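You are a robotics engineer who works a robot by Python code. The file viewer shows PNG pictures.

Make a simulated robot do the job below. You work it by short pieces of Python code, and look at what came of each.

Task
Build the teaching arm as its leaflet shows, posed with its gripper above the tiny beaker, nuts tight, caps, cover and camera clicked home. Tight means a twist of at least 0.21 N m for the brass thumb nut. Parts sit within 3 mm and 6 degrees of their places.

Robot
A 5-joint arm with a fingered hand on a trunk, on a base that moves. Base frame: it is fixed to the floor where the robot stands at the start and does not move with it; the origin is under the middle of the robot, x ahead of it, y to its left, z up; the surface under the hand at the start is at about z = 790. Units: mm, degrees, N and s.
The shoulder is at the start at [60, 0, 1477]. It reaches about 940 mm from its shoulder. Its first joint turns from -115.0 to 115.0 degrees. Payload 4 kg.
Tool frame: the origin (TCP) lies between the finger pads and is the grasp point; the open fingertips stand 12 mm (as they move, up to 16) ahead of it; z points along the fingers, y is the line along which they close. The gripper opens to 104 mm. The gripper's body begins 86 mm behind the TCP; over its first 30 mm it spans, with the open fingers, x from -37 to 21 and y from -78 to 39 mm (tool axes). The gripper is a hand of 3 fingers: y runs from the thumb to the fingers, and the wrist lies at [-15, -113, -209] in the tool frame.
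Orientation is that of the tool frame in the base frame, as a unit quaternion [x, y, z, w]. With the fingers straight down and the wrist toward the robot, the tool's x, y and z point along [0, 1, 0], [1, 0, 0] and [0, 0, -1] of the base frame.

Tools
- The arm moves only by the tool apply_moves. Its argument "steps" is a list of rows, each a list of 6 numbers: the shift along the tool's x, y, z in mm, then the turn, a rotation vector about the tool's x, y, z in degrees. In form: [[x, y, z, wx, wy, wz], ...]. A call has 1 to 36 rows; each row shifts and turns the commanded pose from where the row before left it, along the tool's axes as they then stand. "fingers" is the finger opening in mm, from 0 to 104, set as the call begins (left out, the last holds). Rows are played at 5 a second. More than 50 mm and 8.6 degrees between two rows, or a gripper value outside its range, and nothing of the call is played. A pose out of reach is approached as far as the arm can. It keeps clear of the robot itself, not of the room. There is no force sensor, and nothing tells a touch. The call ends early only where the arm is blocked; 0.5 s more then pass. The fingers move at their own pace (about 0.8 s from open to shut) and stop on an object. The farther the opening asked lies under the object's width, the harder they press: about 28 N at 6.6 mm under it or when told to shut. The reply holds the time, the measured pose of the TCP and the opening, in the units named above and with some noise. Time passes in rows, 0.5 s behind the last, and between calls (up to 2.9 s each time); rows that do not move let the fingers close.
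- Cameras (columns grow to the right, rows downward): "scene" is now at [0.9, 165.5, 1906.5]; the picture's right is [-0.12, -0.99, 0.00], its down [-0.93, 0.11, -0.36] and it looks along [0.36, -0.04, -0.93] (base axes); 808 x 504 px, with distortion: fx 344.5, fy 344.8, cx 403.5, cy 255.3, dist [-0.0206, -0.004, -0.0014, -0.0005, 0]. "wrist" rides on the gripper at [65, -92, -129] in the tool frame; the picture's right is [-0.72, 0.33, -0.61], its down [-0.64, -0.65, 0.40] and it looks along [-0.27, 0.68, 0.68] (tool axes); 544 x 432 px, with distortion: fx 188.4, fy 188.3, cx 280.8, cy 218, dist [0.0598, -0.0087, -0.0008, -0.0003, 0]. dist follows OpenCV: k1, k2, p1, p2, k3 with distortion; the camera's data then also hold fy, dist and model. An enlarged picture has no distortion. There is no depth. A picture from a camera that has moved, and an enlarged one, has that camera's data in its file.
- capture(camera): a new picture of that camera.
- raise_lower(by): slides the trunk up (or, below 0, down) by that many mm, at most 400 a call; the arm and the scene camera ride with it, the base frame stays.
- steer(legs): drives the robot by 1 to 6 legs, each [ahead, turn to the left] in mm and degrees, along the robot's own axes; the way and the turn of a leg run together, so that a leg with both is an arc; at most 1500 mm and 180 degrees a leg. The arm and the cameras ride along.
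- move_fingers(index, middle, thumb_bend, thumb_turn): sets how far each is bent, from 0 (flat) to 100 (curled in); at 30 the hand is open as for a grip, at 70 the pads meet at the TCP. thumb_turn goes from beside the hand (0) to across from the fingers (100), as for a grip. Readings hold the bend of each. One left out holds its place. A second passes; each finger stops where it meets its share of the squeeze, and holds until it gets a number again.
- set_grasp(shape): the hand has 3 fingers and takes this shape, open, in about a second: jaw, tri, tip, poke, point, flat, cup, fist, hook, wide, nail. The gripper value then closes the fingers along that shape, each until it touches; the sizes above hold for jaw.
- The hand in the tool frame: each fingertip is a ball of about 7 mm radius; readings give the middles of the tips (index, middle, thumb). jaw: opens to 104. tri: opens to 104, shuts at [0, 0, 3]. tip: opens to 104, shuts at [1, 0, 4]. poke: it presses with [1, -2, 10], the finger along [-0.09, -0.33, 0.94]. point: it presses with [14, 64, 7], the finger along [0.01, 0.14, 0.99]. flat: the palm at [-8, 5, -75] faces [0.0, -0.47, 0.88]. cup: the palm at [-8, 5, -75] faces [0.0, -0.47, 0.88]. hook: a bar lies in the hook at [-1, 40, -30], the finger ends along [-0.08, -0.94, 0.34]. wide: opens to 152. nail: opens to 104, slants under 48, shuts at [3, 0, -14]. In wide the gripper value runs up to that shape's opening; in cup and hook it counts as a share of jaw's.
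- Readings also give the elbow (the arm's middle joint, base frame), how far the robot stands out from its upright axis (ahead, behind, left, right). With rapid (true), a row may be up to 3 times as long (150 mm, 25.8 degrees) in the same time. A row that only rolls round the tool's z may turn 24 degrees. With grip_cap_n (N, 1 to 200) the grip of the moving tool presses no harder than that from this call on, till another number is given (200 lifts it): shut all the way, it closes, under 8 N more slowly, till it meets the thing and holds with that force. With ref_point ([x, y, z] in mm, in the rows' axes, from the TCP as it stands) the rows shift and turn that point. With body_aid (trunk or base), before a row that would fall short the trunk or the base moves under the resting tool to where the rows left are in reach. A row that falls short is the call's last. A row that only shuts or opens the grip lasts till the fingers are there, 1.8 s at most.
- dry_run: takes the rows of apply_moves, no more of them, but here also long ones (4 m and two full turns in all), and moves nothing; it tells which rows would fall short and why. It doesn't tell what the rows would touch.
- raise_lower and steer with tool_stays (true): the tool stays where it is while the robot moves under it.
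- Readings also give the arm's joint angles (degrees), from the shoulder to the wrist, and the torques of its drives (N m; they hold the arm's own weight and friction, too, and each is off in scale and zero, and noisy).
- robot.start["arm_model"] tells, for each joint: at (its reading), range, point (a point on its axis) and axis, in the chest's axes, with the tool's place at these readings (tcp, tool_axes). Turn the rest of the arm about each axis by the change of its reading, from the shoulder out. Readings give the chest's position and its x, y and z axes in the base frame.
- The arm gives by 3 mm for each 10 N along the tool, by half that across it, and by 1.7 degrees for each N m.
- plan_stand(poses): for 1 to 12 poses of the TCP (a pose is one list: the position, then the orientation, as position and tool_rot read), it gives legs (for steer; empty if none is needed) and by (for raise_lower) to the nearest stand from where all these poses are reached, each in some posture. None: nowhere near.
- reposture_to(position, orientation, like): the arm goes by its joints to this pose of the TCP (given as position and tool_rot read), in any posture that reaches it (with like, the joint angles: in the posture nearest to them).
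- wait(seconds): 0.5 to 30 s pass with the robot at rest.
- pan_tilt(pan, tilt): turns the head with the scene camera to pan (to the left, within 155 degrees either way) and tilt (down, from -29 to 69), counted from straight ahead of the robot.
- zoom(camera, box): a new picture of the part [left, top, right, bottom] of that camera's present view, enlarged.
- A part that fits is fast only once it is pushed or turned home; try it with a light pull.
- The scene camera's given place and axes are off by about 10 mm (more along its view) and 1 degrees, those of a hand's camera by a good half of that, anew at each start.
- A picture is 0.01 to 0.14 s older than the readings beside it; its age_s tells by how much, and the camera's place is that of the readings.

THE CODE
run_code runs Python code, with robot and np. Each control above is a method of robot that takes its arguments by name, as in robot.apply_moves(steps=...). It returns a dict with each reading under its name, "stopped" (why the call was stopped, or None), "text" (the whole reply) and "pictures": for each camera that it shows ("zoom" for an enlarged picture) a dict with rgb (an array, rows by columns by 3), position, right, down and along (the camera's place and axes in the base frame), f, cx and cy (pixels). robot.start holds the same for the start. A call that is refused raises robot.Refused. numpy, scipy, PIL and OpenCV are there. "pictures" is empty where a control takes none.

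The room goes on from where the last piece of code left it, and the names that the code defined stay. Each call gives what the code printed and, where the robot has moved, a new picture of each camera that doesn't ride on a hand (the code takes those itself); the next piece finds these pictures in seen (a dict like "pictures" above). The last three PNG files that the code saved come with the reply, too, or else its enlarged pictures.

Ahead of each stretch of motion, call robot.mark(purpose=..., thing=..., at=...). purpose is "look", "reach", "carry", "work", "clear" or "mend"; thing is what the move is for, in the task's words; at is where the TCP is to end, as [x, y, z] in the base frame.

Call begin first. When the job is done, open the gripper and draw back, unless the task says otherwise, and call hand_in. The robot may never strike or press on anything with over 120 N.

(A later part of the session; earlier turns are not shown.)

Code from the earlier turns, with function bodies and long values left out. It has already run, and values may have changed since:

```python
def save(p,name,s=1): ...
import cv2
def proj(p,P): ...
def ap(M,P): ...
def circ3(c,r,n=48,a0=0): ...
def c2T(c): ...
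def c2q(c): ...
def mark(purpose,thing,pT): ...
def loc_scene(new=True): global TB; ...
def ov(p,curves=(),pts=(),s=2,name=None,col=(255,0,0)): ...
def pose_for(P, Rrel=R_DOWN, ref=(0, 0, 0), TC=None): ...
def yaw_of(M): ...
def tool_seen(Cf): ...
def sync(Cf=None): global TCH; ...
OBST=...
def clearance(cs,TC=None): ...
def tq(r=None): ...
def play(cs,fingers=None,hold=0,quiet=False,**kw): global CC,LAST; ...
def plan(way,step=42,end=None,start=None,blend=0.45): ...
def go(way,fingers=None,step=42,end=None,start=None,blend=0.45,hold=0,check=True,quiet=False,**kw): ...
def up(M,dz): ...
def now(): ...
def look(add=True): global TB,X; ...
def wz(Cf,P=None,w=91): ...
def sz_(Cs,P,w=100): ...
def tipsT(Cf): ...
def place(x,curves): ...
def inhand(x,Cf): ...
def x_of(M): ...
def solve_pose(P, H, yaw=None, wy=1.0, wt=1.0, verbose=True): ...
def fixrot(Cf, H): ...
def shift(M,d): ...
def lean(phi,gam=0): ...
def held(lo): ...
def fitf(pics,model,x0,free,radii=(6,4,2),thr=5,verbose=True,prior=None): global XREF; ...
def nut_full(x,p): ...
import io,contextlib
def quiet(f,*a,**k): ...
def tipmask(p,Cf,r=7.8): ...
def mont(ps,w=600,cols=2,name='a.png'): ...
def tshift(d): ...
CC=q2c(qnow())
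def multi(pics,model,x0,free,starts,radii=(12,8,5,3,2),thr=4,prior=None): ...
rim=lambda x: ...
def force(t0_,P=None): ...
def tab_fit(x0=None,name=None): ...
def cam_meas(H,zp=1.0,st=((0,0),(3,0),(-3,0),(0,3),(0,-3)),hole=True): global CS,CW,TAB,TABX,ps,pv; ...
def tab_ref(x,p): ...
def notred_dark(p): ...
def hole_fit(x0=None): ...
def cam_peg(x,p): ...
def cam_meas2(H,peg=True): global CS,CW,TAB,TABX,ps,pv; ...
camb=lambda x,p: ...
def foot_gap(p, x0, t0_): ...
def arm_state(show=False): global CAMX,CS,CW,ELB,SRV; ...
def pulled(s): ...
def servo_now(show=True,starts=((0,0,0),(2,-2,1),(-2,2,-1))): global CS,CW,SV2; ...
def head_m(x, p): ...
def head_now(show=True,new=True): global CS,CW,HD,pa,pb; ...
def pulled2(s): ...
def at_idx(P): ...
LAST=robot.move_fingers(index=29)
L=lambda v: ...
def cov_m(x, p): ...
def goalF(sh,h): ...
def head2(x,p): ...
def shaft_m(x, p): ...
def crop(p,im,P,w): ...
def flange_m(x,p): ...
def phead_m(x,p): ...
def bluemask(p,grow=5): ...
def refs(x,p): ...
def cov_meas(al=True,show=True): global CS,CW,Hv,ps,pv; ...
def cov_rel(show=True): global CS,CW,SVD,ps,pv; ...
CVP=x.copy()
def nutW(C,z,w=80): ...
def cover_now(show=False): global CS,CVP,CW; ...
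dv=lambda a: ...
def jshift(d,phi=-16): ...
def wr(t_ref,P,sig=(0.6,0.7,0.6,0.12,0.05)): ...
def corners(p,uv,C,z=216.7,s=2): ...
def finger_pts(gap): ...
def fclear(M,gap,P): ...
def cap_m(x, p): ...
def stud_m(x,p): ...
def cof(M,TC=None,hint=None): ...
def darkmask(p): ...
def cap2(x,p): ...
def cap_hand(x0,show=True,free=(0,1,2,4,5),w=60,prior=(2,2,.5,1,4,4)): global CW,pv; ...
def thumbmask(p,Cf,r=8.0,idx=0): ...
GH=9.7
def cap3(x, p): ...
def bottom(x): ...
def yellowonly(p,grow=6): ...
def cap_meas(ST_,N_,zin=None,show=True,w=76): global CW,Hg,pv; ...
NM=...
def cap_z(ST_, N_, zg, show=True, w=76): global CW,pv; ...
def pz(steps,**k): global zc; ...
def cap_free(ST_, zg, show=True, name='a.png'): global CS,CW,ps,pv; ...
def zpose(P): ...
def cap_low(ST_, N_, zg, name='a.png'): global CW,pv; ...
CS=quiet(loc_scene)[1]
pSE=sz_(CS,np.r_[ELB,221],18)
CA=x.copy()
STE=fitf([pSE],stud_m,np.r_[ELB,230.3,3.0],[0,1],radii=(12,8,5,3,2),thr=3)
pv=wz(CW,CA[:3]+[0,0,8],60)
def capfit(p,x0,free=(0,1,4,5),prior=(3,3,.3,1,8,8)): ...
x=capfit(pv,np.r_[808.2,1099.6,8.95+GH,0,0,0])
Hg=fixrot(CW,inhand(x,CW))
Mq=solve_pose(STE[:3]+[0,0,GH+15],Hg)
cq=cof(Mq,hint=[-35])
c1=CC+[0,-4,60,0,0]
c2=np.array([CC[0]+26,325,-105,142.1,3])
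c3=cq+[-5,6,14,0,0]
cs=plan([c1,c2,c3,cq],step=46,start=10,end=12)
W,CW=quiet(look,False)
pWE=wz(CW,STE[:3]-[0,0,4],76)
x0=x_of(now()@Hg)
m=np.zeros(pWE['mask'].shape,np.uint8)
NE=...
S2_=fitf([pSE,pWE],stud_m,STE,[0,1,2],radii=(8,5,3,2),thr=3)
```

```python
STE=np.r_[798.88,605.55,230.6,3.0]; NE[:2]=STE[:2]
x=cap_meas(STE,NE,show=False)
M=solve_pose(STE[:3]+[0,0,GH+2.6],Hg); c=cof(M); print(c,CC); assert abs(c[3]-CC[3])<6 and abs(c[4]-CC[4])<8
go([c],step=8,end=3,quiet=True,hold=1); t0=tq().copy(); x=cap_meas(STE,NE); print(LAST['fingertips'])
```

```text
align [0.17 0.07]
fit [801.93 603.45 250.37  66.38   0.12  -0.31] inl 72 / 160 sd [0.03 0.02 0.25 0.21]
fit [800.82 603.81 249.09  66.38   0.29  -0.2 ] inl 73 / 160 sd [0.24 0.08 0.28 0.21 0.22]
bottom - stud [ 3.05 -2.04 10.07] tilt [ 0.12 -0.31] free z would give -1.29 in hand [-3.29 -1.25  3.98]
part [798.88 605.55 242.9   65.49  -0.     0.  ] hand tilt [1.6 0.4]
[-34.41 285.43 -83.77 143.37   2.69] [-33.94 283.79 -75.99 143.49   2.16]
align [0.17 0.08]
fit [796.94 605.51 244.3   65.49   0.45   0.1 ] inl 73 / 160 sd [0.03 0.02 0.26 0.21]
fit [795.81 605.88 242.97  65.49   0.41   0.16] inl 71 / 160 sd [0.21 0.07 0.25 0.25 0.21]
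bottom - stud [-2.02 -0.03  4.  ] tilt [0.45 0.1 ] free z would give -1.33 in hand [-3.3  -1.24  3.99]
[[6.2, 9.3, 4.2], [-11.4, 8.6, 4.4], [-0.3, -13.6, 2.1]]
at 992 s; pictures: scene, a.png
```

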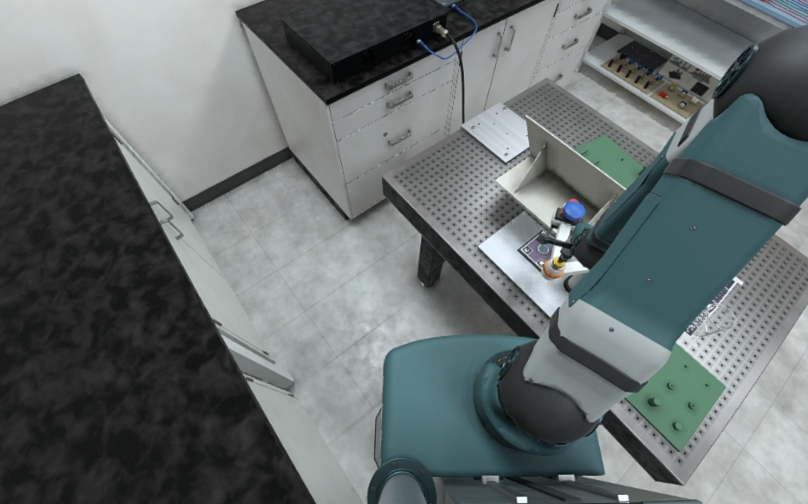

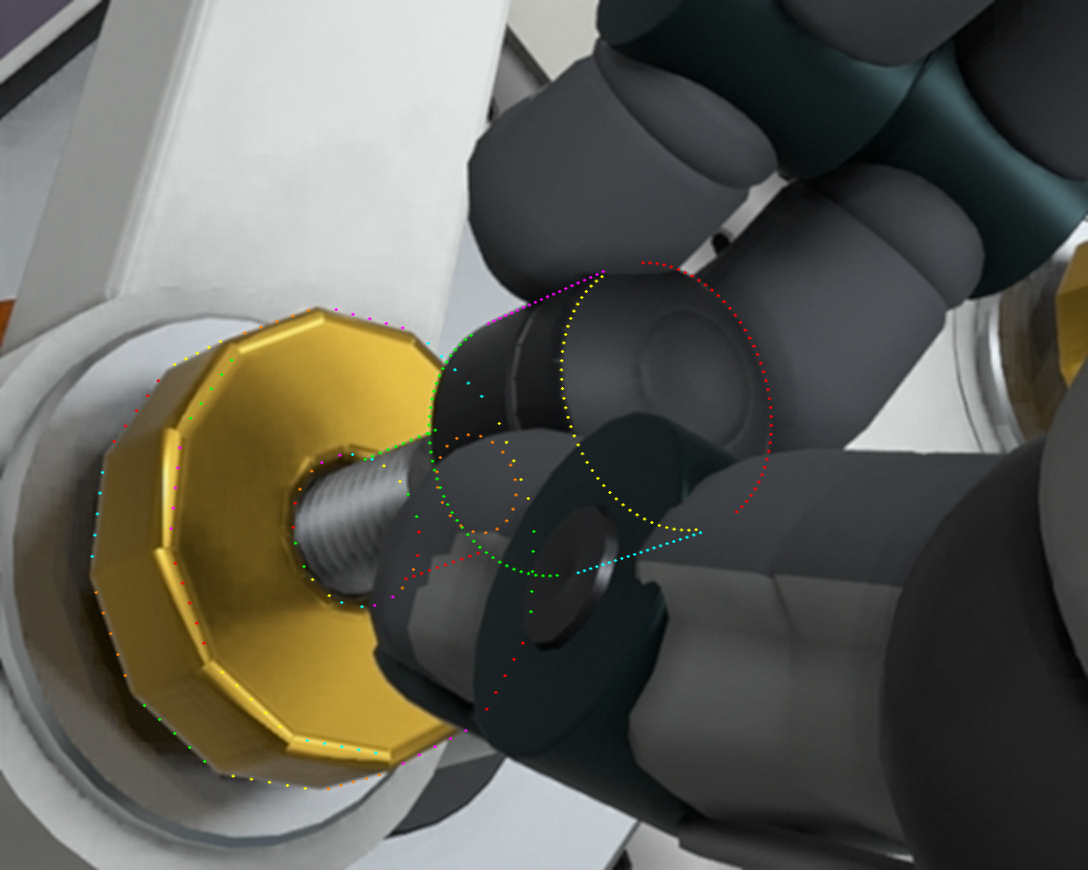

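```python
play([CC,cof(tshift([0.9,0,-1.1])),cof(tshift([1.7,0,-2.0]))],quiet=True,hold=1); t0=tq().copy(); x=cap_meas(STE,NE)
```

```text
align [0.17 0.09]
fit [798.64 606.3  242.51  65.56   0.4    0.06] inl 74 / 160 sd [0.03 0.02 0.26 0.22]
fit [797.59 606.66 241.24  65.56   0.48   0.18] inl 77 / 160 sd [0.24 0.08 0.29 0.25 0.22]
bottom - stud [-0.31  0.77  2.21] tilt [0.4  0.06] free z would give -1.27 in hand [-3.31 -1.24  4.  ]
at 993 s; pictures: scene, a.png
```

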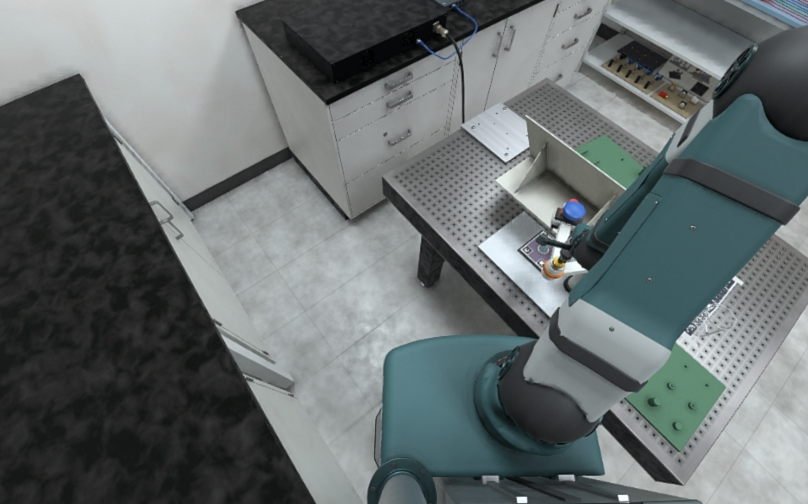

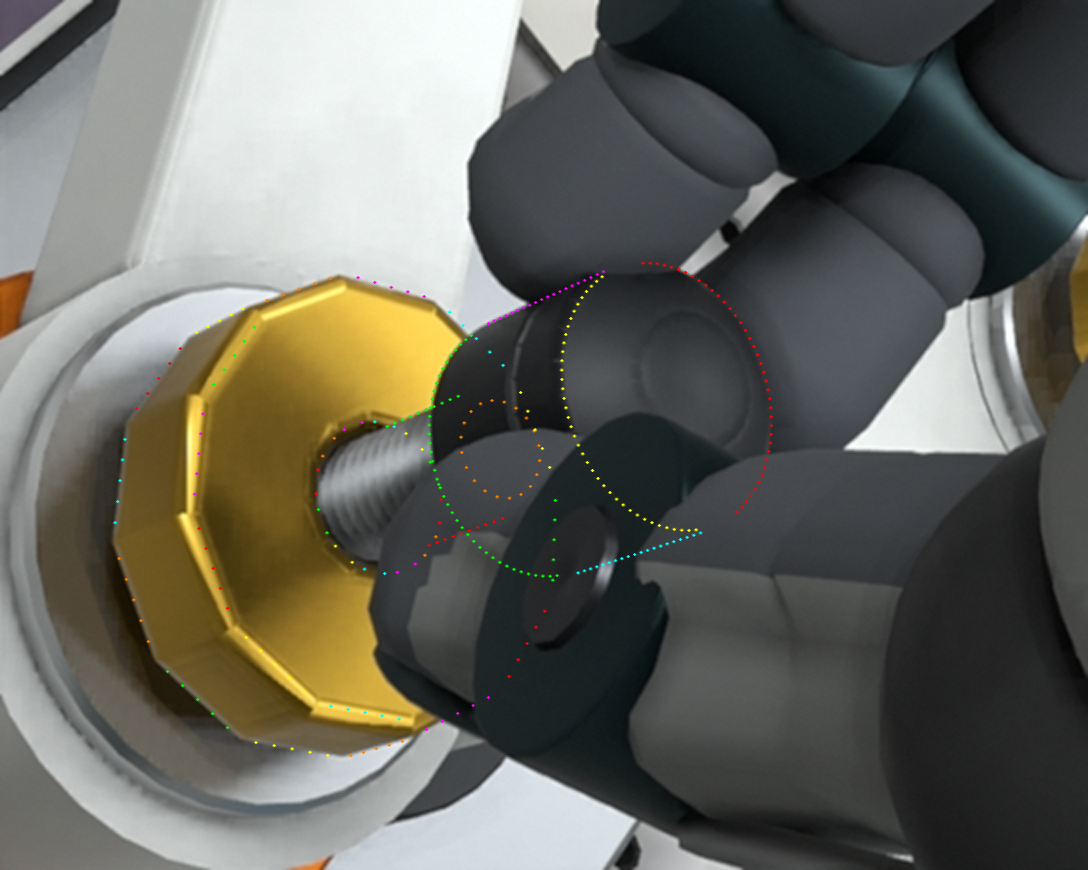

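```python
play([CC]+[cof(tshift(d)) for d in ([0.2,-0.5,-0.8],[0.2,-0.55,-2.0],[0.2,-0.55,-3.6],[0.2,-0.55,-5.2])],quiet=True,hold=1); print('F',force(t0),tq()-t0,LAST['fingertips']); x=cap_meas(STE,NE)
```

```text
F [-0.25  0.44  0.27] [ 0.2  -0.14 -0.11 -0.02  0.  ] [[6.2, 9.3, 4.2], [-11.4, 8.6, 4.4], [-0.3, -13.6, 2.1]]
align [0.18 0.09]
fit [798.1  605.76 238.08  65.64   0.3   -0.03] inl 74 / 160 sd [0.03 0.02 0.25 0.21]
fit [796.77 606.2  236.5   65.64   0.31   0.1 ] inl 73 / 160 sd [0.21 0.07 0.25 0.23 0.23]
bottom - stud [-0.83  0.24 -2.22] tilt [ 0.3  -0.03] free z would give -1.59 in hand [-3.28 -1.24  4.  ]
at 994 s; pictures: scene, a.png
```

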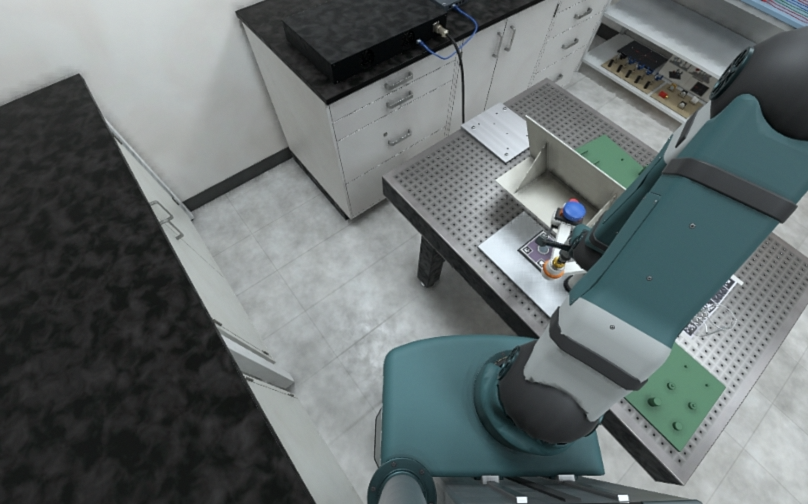

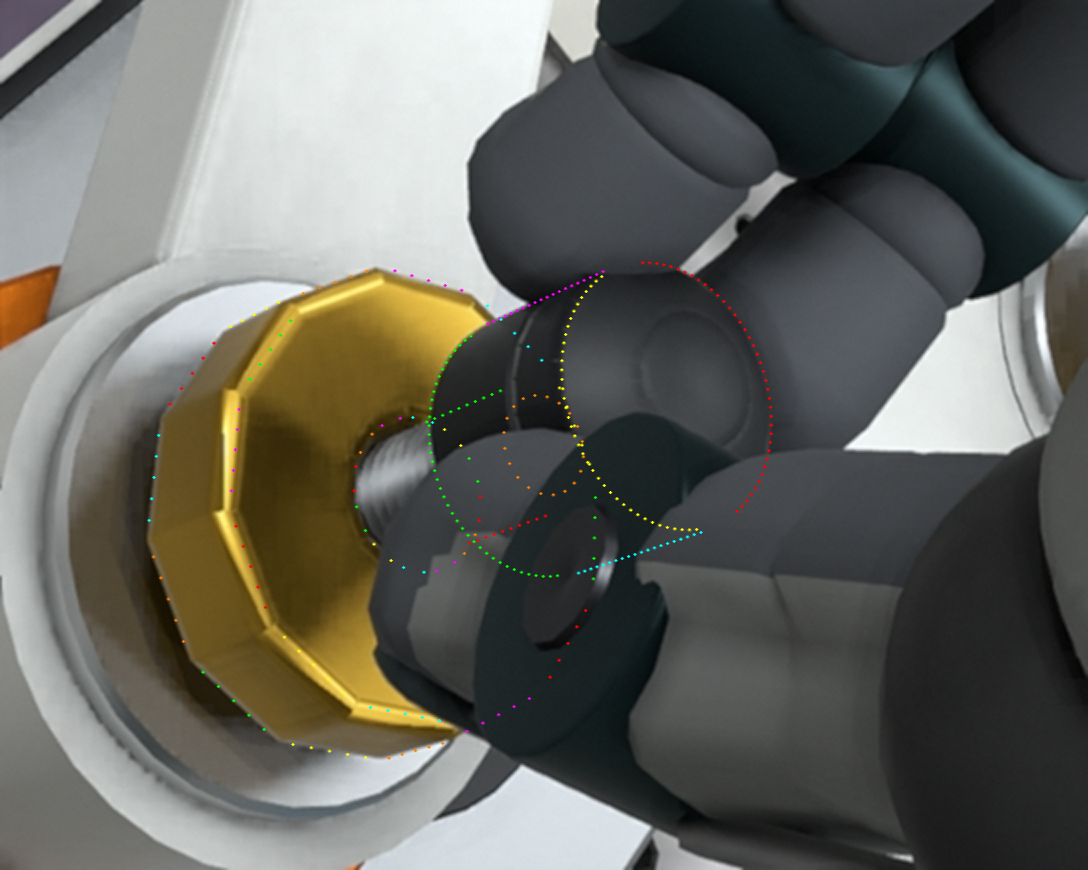

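```python
play([CC]+[cof(tshift(d)) for d in ([0.4,0,-2.5],[0.6,0,-5.2])],quiet=True,hold=1); x=cap_z(STE,NE,223.2,show=False)
assert bottom(x)[2]-STE[2]<-5.5
mark('work','cap',np.r_[STE[:2],240])
play([CC,CC]+[cof(tshift([0,0,z_])) for z_ in (4,12,19)],fingers=25,quiet=True,grip_cap_n=10.)
x=cap_low(STE,NE,222.8); print(tipsT(CW))
```

```text
align [0.18 0.19]
bottom - stud [-0.15  0.37 -8.18] tilt [-2.08  0.84] in hand [-3.42 -1.14  4.34] tool z 236.51  52 / 160 
bottom - stud [ 0.21  0.24 -8.1 ] tilt [-0.75 -1.26]  94 / 160 
[[782.03 591.93 252.06]
 [777.1  608.41 251.73]
 [819.58 608.62 253.56]]
at 997 s; pictures: scene, a.png
```

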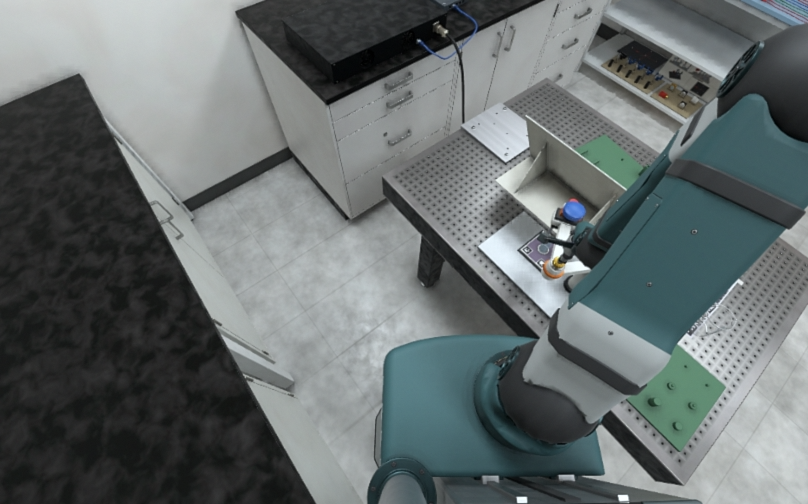

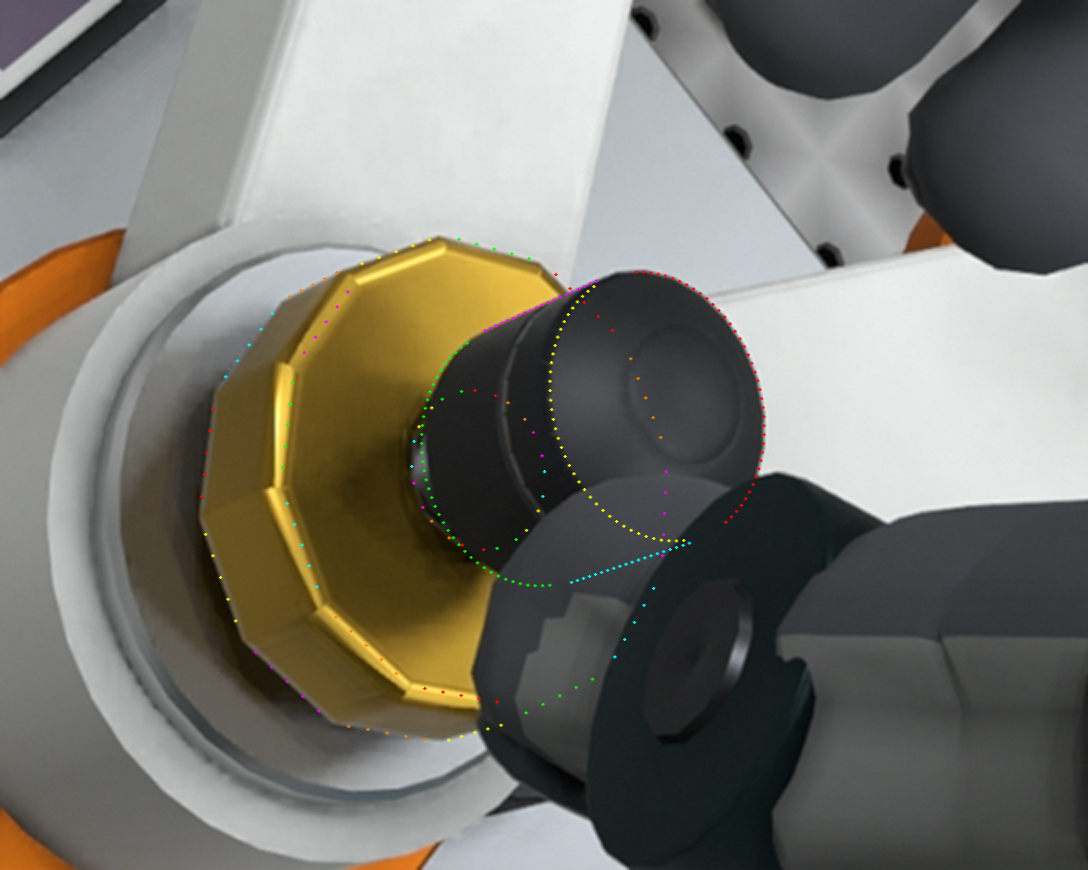

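```python
REFZ=np.array([-2.0,0.3,3.7])
play([CC,cof(zpose(np.r_[STE[:2],251.5])),cof(zpose(np.r_[STE[:2],250])),cof(zpose(np.r_[STE[:2],248.4]))],fingers=0,grip_cap_n=40.,hold=1,quiet=True); t0=tq().copy(); zc=0
W,CW=quiet(look,False); tp=tipsT(CW); print(LAST['fingertips'],tp-np.r_[STE[:2],0])
pz([-3,-6,-9,-12,-14.5]); x=cap_low(STE,NE,221.6); tp=tipsT(CW); print(tp-np.r_[STE[:2],0])
```

```text
[[7.0, 4.0, 4.1], [-11.4, 4.8, 2.8], [0.3, -4.6, 2.4]] [[ -1.51 -10.17 247.67]
 [ -7.71   7.16 249.13]
 [  4.74  -1.22 249.27]]
cmd -14.5 F [ -1.48   2.29 -14.53] Fz by joints [-13.96 -12.08 -17.74] [[7.2, 3.6, 4.1], [-8.2, 2.8, 2.9], [1.4, 0.6, 1.4]] 0.1
bottom - stud [ 0.03  0.09 -9.08] tilt [ 0.53 -0.15]  100 / 160
[[ -1.04 -10.77 242.64]
 [ -4.82   4.18 243.94]
 [  0.17  -4.34 245.32]]
at 999 s; pictures: scene, a.png
```

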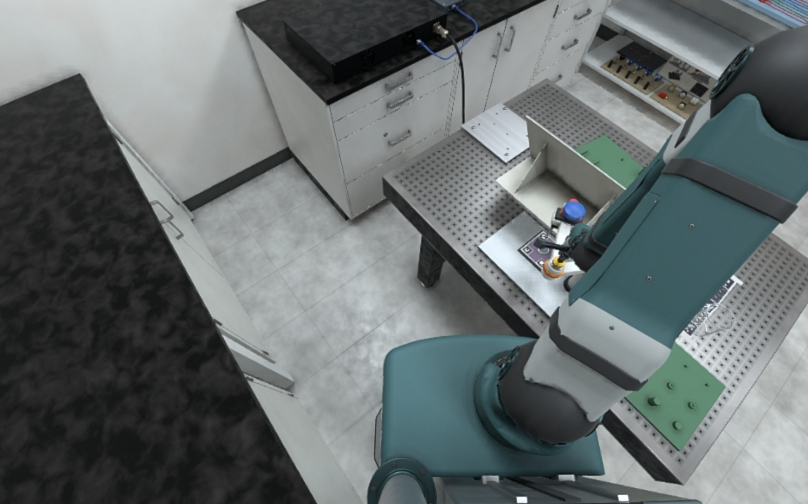

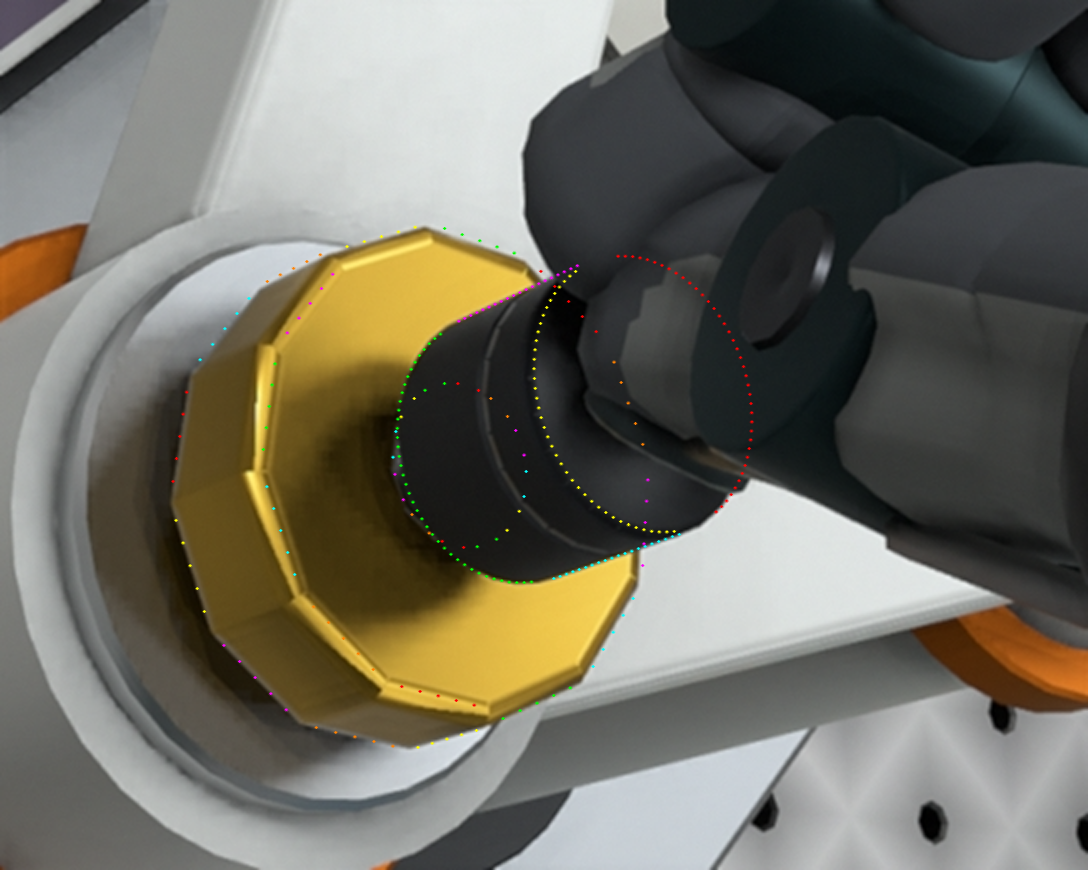

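```python
play([CC]+[cof(tshift([0,0,z_])) for z_ in (5,10,12.5)],quiet=True)
play([CC],fingers=26,hold=1,quiet=True,grip_cap_n=20.); x=cap_low(STE,NE,221.6); print(tipsT(CW)-np.r_[STE[:2],0],LAST['bend'])
n=quiet(fitf,[dict(pv,mask=tipmask(pv,CW))],nut_full,NE,[0,1]); print(n[:2])
```

```text
bottom - stud [ 0.01 -0.06 -9.44] tilt [-0.43 -1.31]  99 / 160 
[[-18.58 -15.8  246.23]
 [-23.15   1.3  247.26]
 [ 19.37   2.68 247.73]] [60.0, 60.0, 61.0, 100.0]
fit [798.87 605.54 217.08  23.1    0.     0.    15.02  14.06   4.99   8.45] inl 60 / 119 sd [0.02 0.02]
[798.87 605.54]
at 1002 s; pictures: scene, a.png
```

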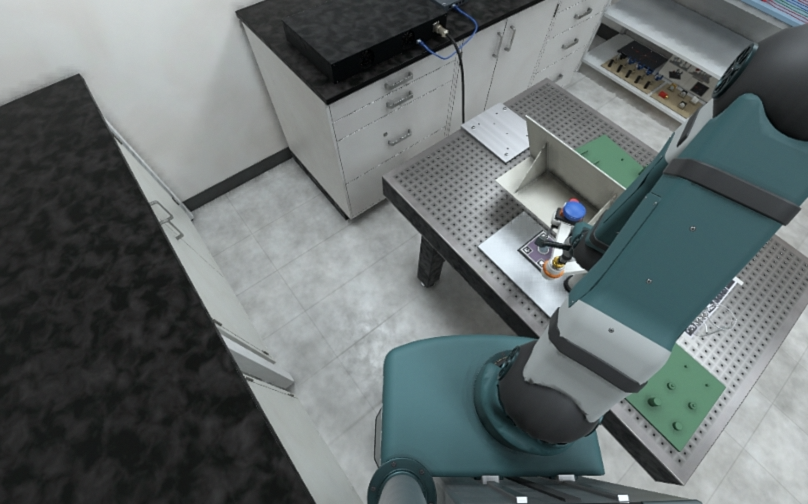

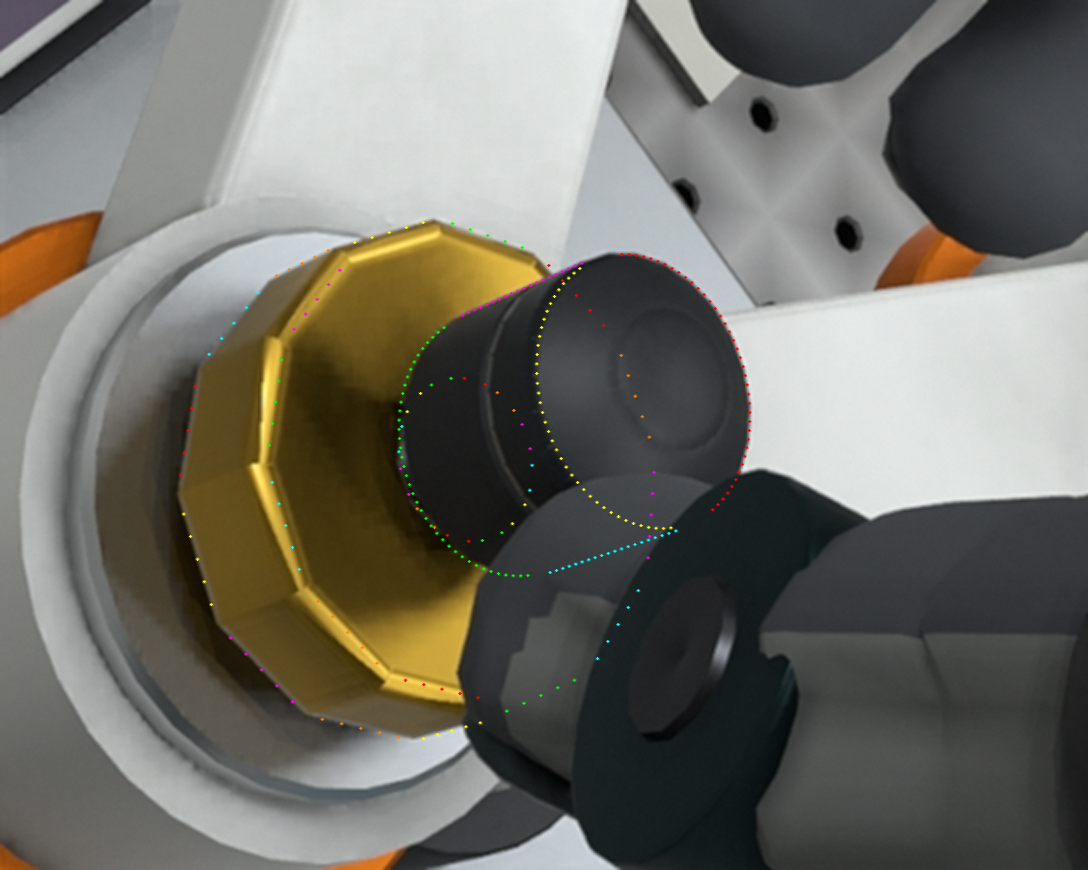

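```python
Mp=pose_for(np.r_[STE[:2]+[0.4,0.3],231.0],lean(0,-0.9),[-2.2,0.2,3.7])
go([Mp],step=10,end=5,quiet=True,check=False)
play([CC],fingers=0,hold=3,grip_cap_n=2.5,quiet=True); t0=tq().copy(); zc=0; print(LAST['fingertips'],LAST['finger_gap'])
W,CW=quiet(look,False); print('tool z %.2f'%tool_seen(CW)[2,3])
pz([1,2.2]); x=cap_z(STE,NE,221.4); print(tipsT(CW))
```

```text
[[5.5, 12.6, 3.9], [-10.6, 11.3, 3.5], [0.1, -11.9, 3.0]] 8.8
tool z 234.66
cmd 2.2 F [-1.72 -1.46  0.12] Fz by joints [1.73 7.14 4.37] [[5.5, 12.6, 3.9], [-10.6, 11.3, 3.5], [0.1, -11.9, 3.0]] 7.8
align [ 0.17 -0.41]
bottom - stud [-0.06 -0.11 -8.86] tilt [-0.51  0.31] in hand [-1.19  0.8   4.48] tool z 235.90  66 / 160 
[[789.6  595.64 232.15]
 [786.08 611.4  232.67]
 [811.42 608.04 232.71]]
at 1005 s; pictures: scene, a.png
```

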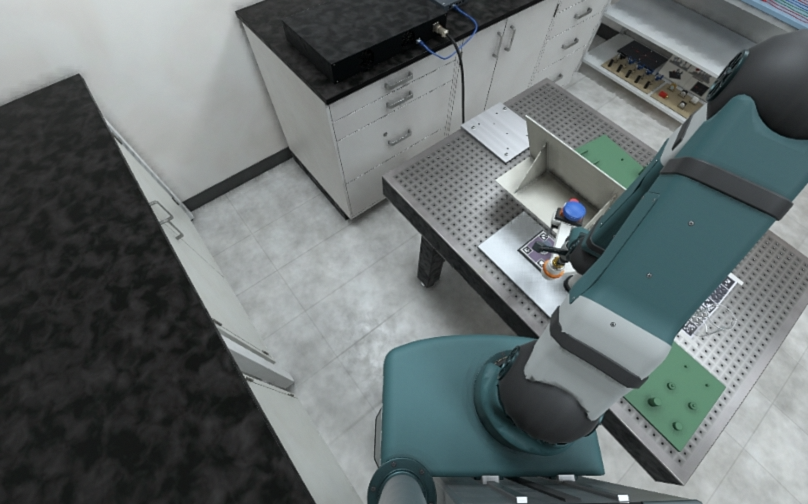

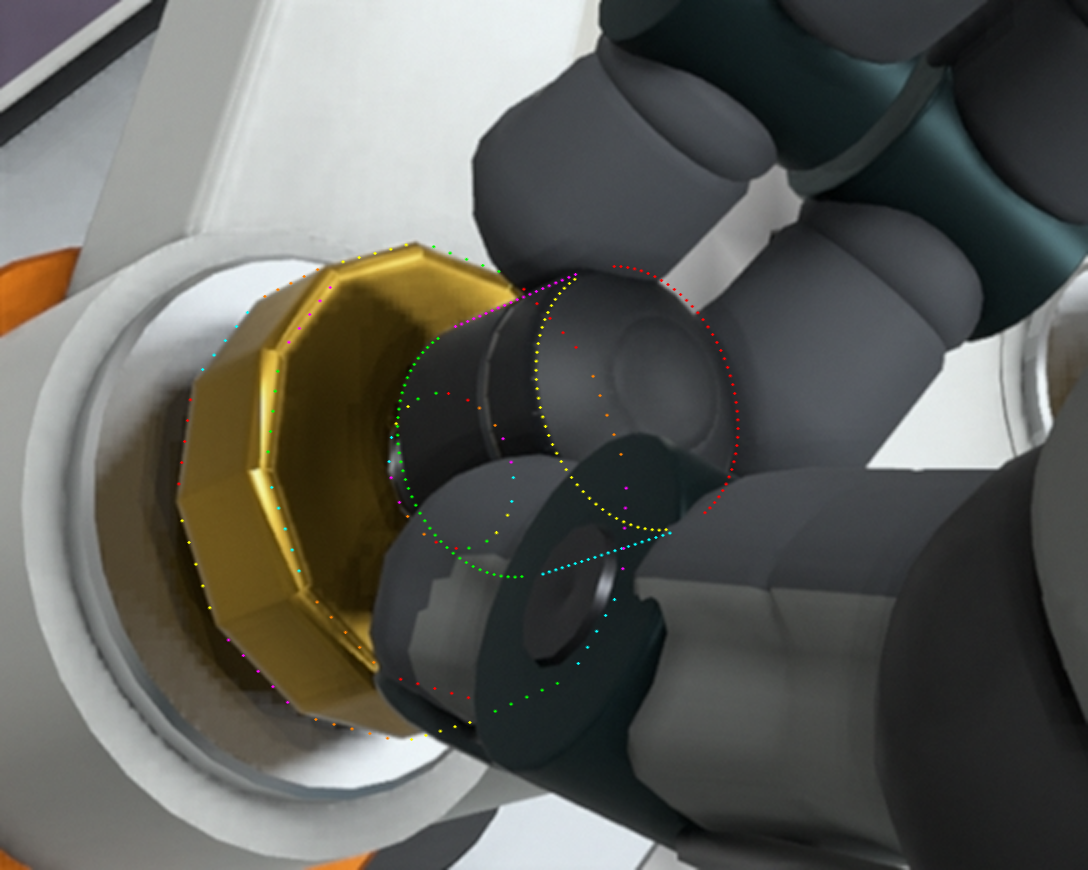

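```python
mark('clear','cap',now()[:3,3]+[0,0,34])
play([CC,CC]+[cof(tshift([0,0,z_])) for z_ in (3,16,34)],fingers=26,quiet=True,grip_cap_n=10.)
x=cap_low(STE,NE,221.4)
o=cover_now(True)
# the beaker's axis once more, from the ring round its foot and its rim
def beak_m(x,p): return [circ3([x[0],x[1],x[2]],x[3],36)]
pBs=sz_(CS,[669.3,530.5,40],30); pBw=wz(CW,[669.3,530.5,40],50)
mont([ov(p,beak_m([669.3,530.5,59.4,15],p)) for p in (pBs,pBw)],w=780,name='c.png')
```

```text
bottom - stud [ 0.24 -0.08 -9.14] tilt [-0.45 -1.46]  148 / 160
cover - beaker [-3.43  3.83]  73 / 94 s | cover - beaker [-3.68  3.85]  78 / 94 s |
at 1007 s; pictures: scene, a.png, b.png, c.png
```

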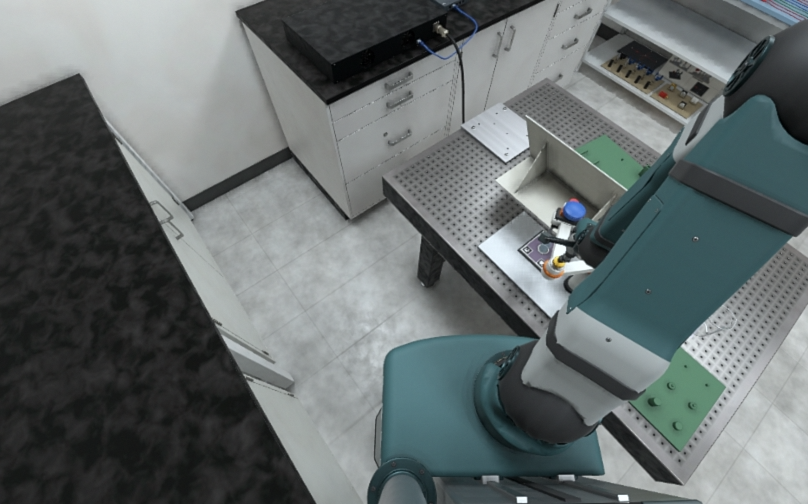

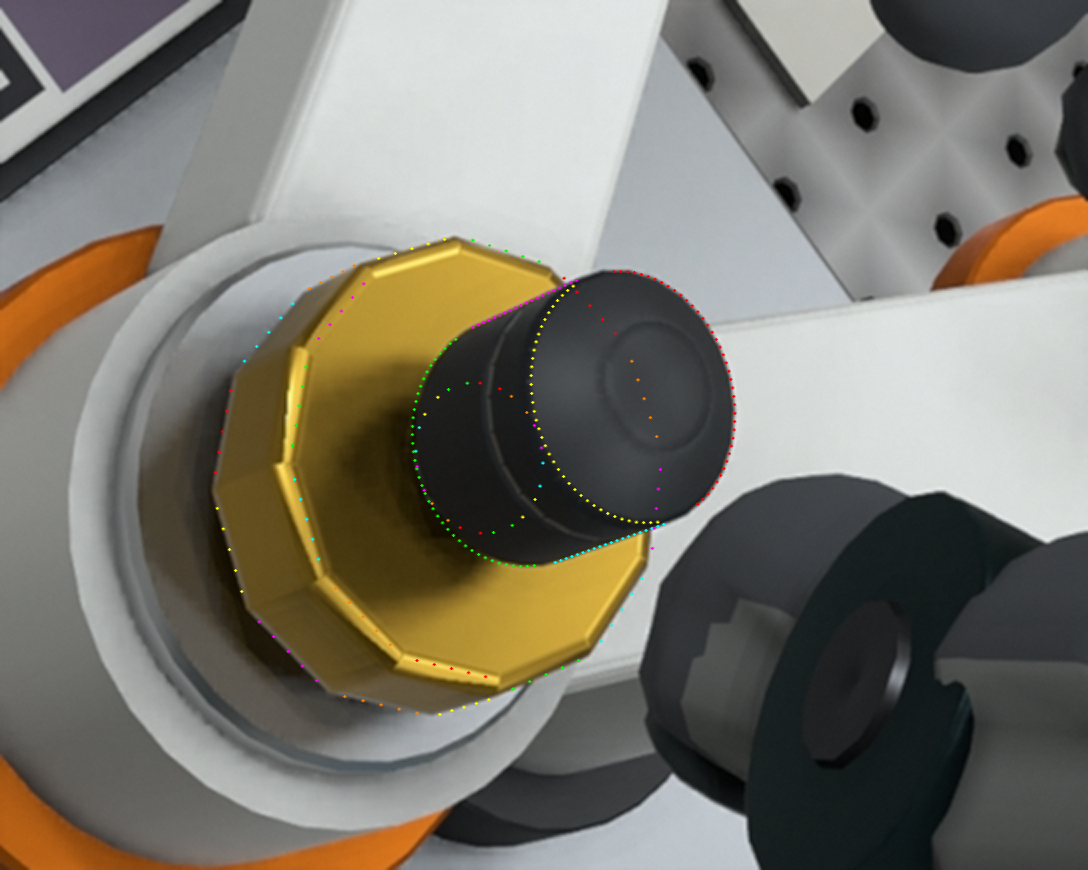

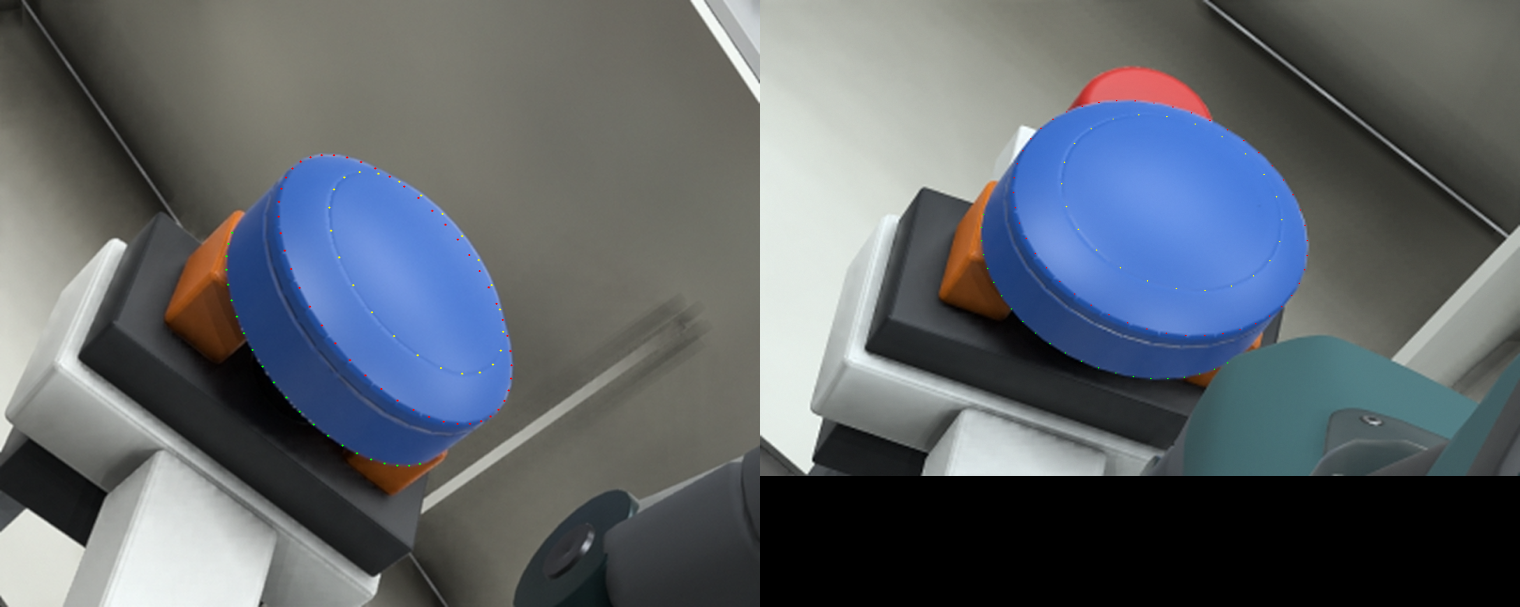

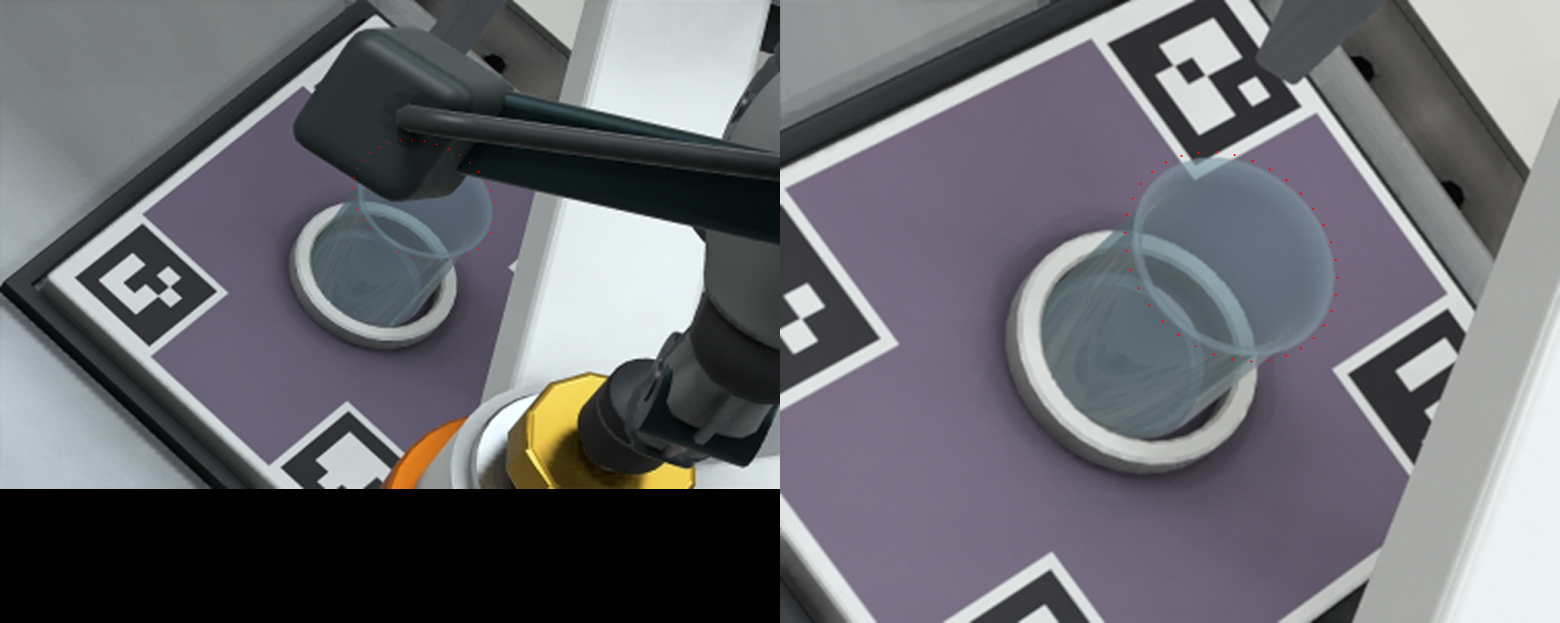

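```python
CVP[:2]=(o[0][:2]+o[1][:2])/2; SRV=CVP[:2].copy(); ELB=STE[:2].copy(); u2=(SRV-ELB)/np.linalg.norm(SRV-ELB); nn=np.array([u2[1],-u2[0]]); print(u2,nn)
OBST['servo']=np.vstack([place(np.r_[SRV,212,np.degrees(np.arctan2(nn[1],nn[0])),0,0],[np.array([(a,b,c) for a in np.linspace(-36,36,13) for b in (-18,-9,0,9,18) for c in (0,-13,-32)])])[0],circ3(np.r_[SRV+42*u2,222],13,10),circ3(np.r_[SRV,243],27,30),circ3(np.r_[SRV,229],27,30),circ3(np.r_[SRV,249],15,8)])
OBST['estud']=np.vstack([circ3(np.r_[ELB,z_],r_,12) for z_,r_ in ((237,8),(217,15),(201,21))])
IX0=np.array([6.5,4.5,4.0]); Pi=np.r_[SRV+nn*(37+7+6)+u2*3,191.0]
def ipose(P): return pose_for(np.array(P,float),lean(6,-0.9),IX0)
Ms=ipose(Pi); print(yaw_of(Ms))
cs=plan([up(shift(Ms,np.r_[nn*6-u2*10,0]),70),up(shift(Ms,np.r_[nn*3,0]),30),Ms],step=40,end=8); print(len(cs),clearance(cs),min(fclear(TCH@c2T(c),-4,OBST['servo']) for c in cs),clearance([cof(ipose(Pi-np.r_[nn*14,0]))]))
print(np.array([ap(TCH@c2T(c),IX0) for c in cs]).round().tolist())
```

```text
[-0.88 -0.47] [-0.47  0.88]
185.8549620797925
8 {'leaflet': (64, 'palm'), 'post': (76, 'palm'), 'link1': (75, 'palm'), 'link2': (46, 'palm'), 'servo': (16, 'palm'), 'estud': (74, 'palm')} 5.525832273240496 {'leaflet': (71, 'palm'), 'post': (82, 'palm'), 'link1': (85, 'palm'), 'link2': (40, 'palm'), 'servo': (5, 'palm'), 'estud': (78, 'wrist')}
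[[799.0, 597.0, 267.0], [773.0, 594.0, 266.0], [736.0, 591.0, 265.0], [697.0, 589.0, 263.0], [658.0, 589.0, 261.0], [640.0, 583.0, 232.0], [639.0, 579.0, 205.0], [640.0, 577.0, 191.0]]
at 1007 s; pictures: none, as the robot has not moved
```

```python
mark('reach','teaching arm, to pose its gripper above the tiny beaker',Ms[:3,3])
play(cs,fingers=0,grip_cap_n=30.,hold=1); t0=tq().copy()
o=cover_now(True); tp=tipsT(CW); print('n',(tp[:,:2]-SRV)@nn,'u',(tp[:,:2]-SRV)@u2,'z',tp[:,2])
save(wz(CW,np.r_[SRV+nn*25,205],150),'a.png',1.6)
```

```text
t 1008.8 rows 8 gap 0.1 dq [ 0.41 -0.63 -0.17  0.71 -0.61] tq [ -0.22 -12.89  -2.96  -0.82   0.05] tips [[5.7, 3.0, 3.9], [-10.5, 1.1, 2.6], [-0.6, -2.5, 3.0]]
cover - beaker [-3.69  3.75]  19 / 94 s | cover - beaker [-3.64  3.73]  63 / 94 s | 
n [52.25 66.58 56.05] u [ 3.95 -3.95 -3.55] z [190.62 190.31 190.81]
at 1009 s; pictures: scene, b.png, a.png
```

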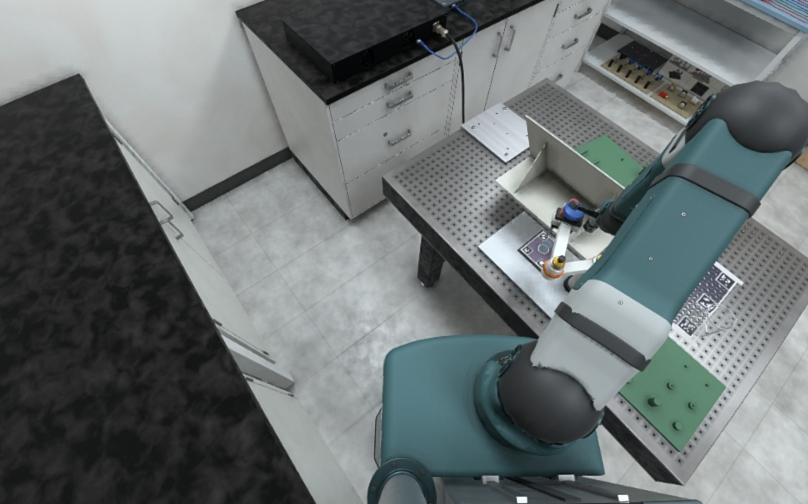

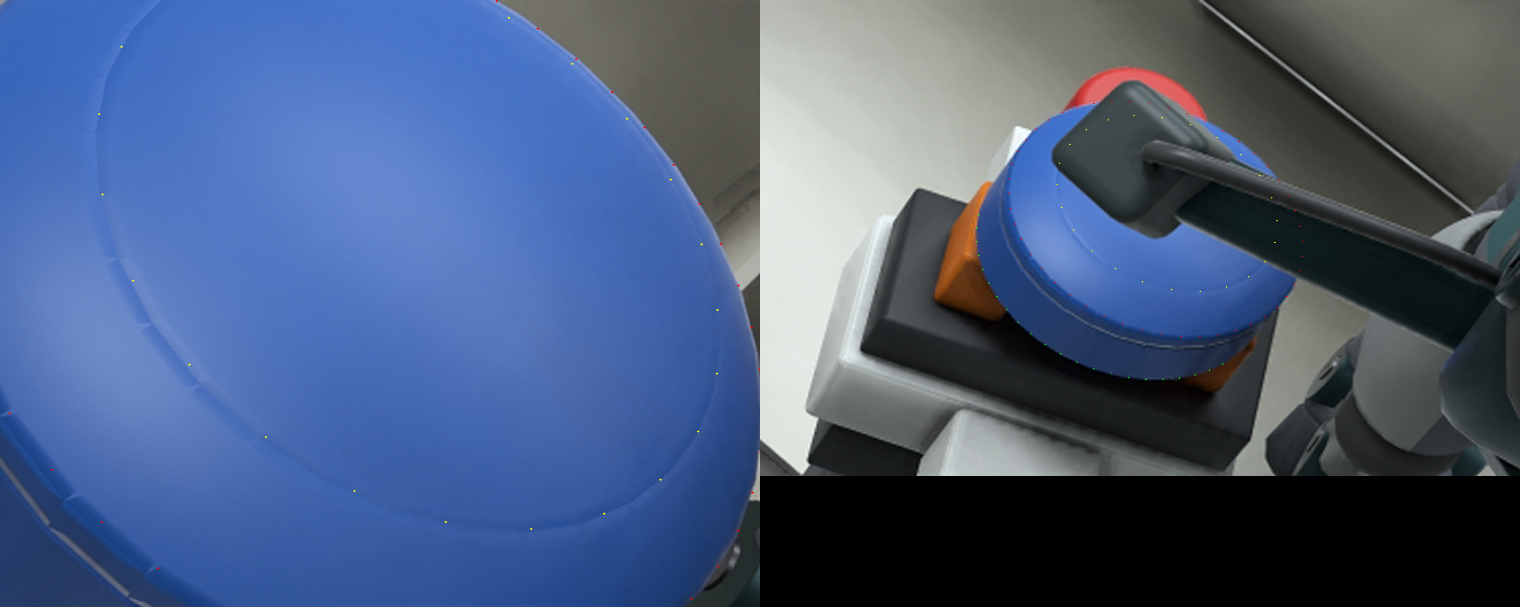

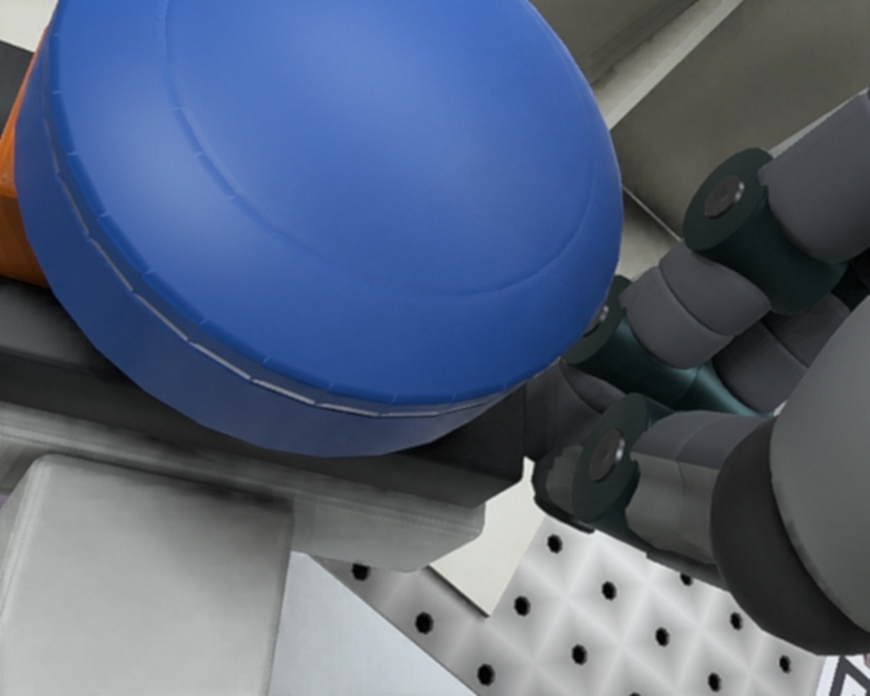

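```python
def cover_now(show=False):
    global CW,CS,CVP
    W,CW=quiet(look,False); CS=quiet(loc_scene)[1]
    dist=np.linalg.norm(CW[:3,3]-CVP[:3]); p1=wz(CW,CVP[:3]+[0,0,10],float(np.clip(188*85/dist*1.1,60,200))); p1['mask']=tipmask(p1,CW)|~bluemask(p1,3); p2=sz_(CS,CVP[:3]+[0,0,8],34); p2['mask']=~bluemask(p2,3); out=[]
    for p in (p1,p2):
        b_=io.StringIO()
        with contextlib.redirect_stdout(b_): x=multi([p],cov_m,CVP,[0,1],[np.r_[a,b,0,0,0,0] for a,b in ((0,0),(1,-1.5),(2.5,-3),(-1,1.5))],radii=(10,6,4,2),thr=3)
        out.append(x); print('cover - beaker',x[:2]-[669.3,530.5],b_.getvalue().split('inl')[1][:10],end=' | ')
    print(); CVP[:2]=(out[0][:2]+out[1][:2])/2
    if show: mont([ov(p,cov_m(x,p)) for p,x in zip((p1,p2),out)],w=760,name='b.png')
    return out
def ipush(ang,steps,hold=1):
    P=ap(now(),IX0); play([CC]+[cof(ipose(P+s*dv(ang))) for s in steps],quiet=True,hold=hold); print('F',force(t0,ap(now(),IX0)),LAST['fingertips'])
mark('mend','teaching arm, to pose its gripper above the tiny beaker',Ms[:3,3]+20*dv(-72))
ipush(-70,[5,9,12,14.2,16]); o=cover_now(True); tp=tipsT(CW); print('n',(tp[:,:2]-CVP[:2])@nn,'z',tp[:,2])
```

```text
F [ 4.92 -9.14 -0.35] [[5.4, 0.8, 2.6], [-9.3, -0.4, 2.6], [0.1, 1.2, 0.6]]
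cover - beaker [-0.61  2.06]  58 / 94 s | cover - beaker [-0.65  2.03]  61 / 94 s | 
n [42.12 55.37 47.36] z [191.57 190.1  193.05]
at 1011 s; pictures: scene, b.png
```

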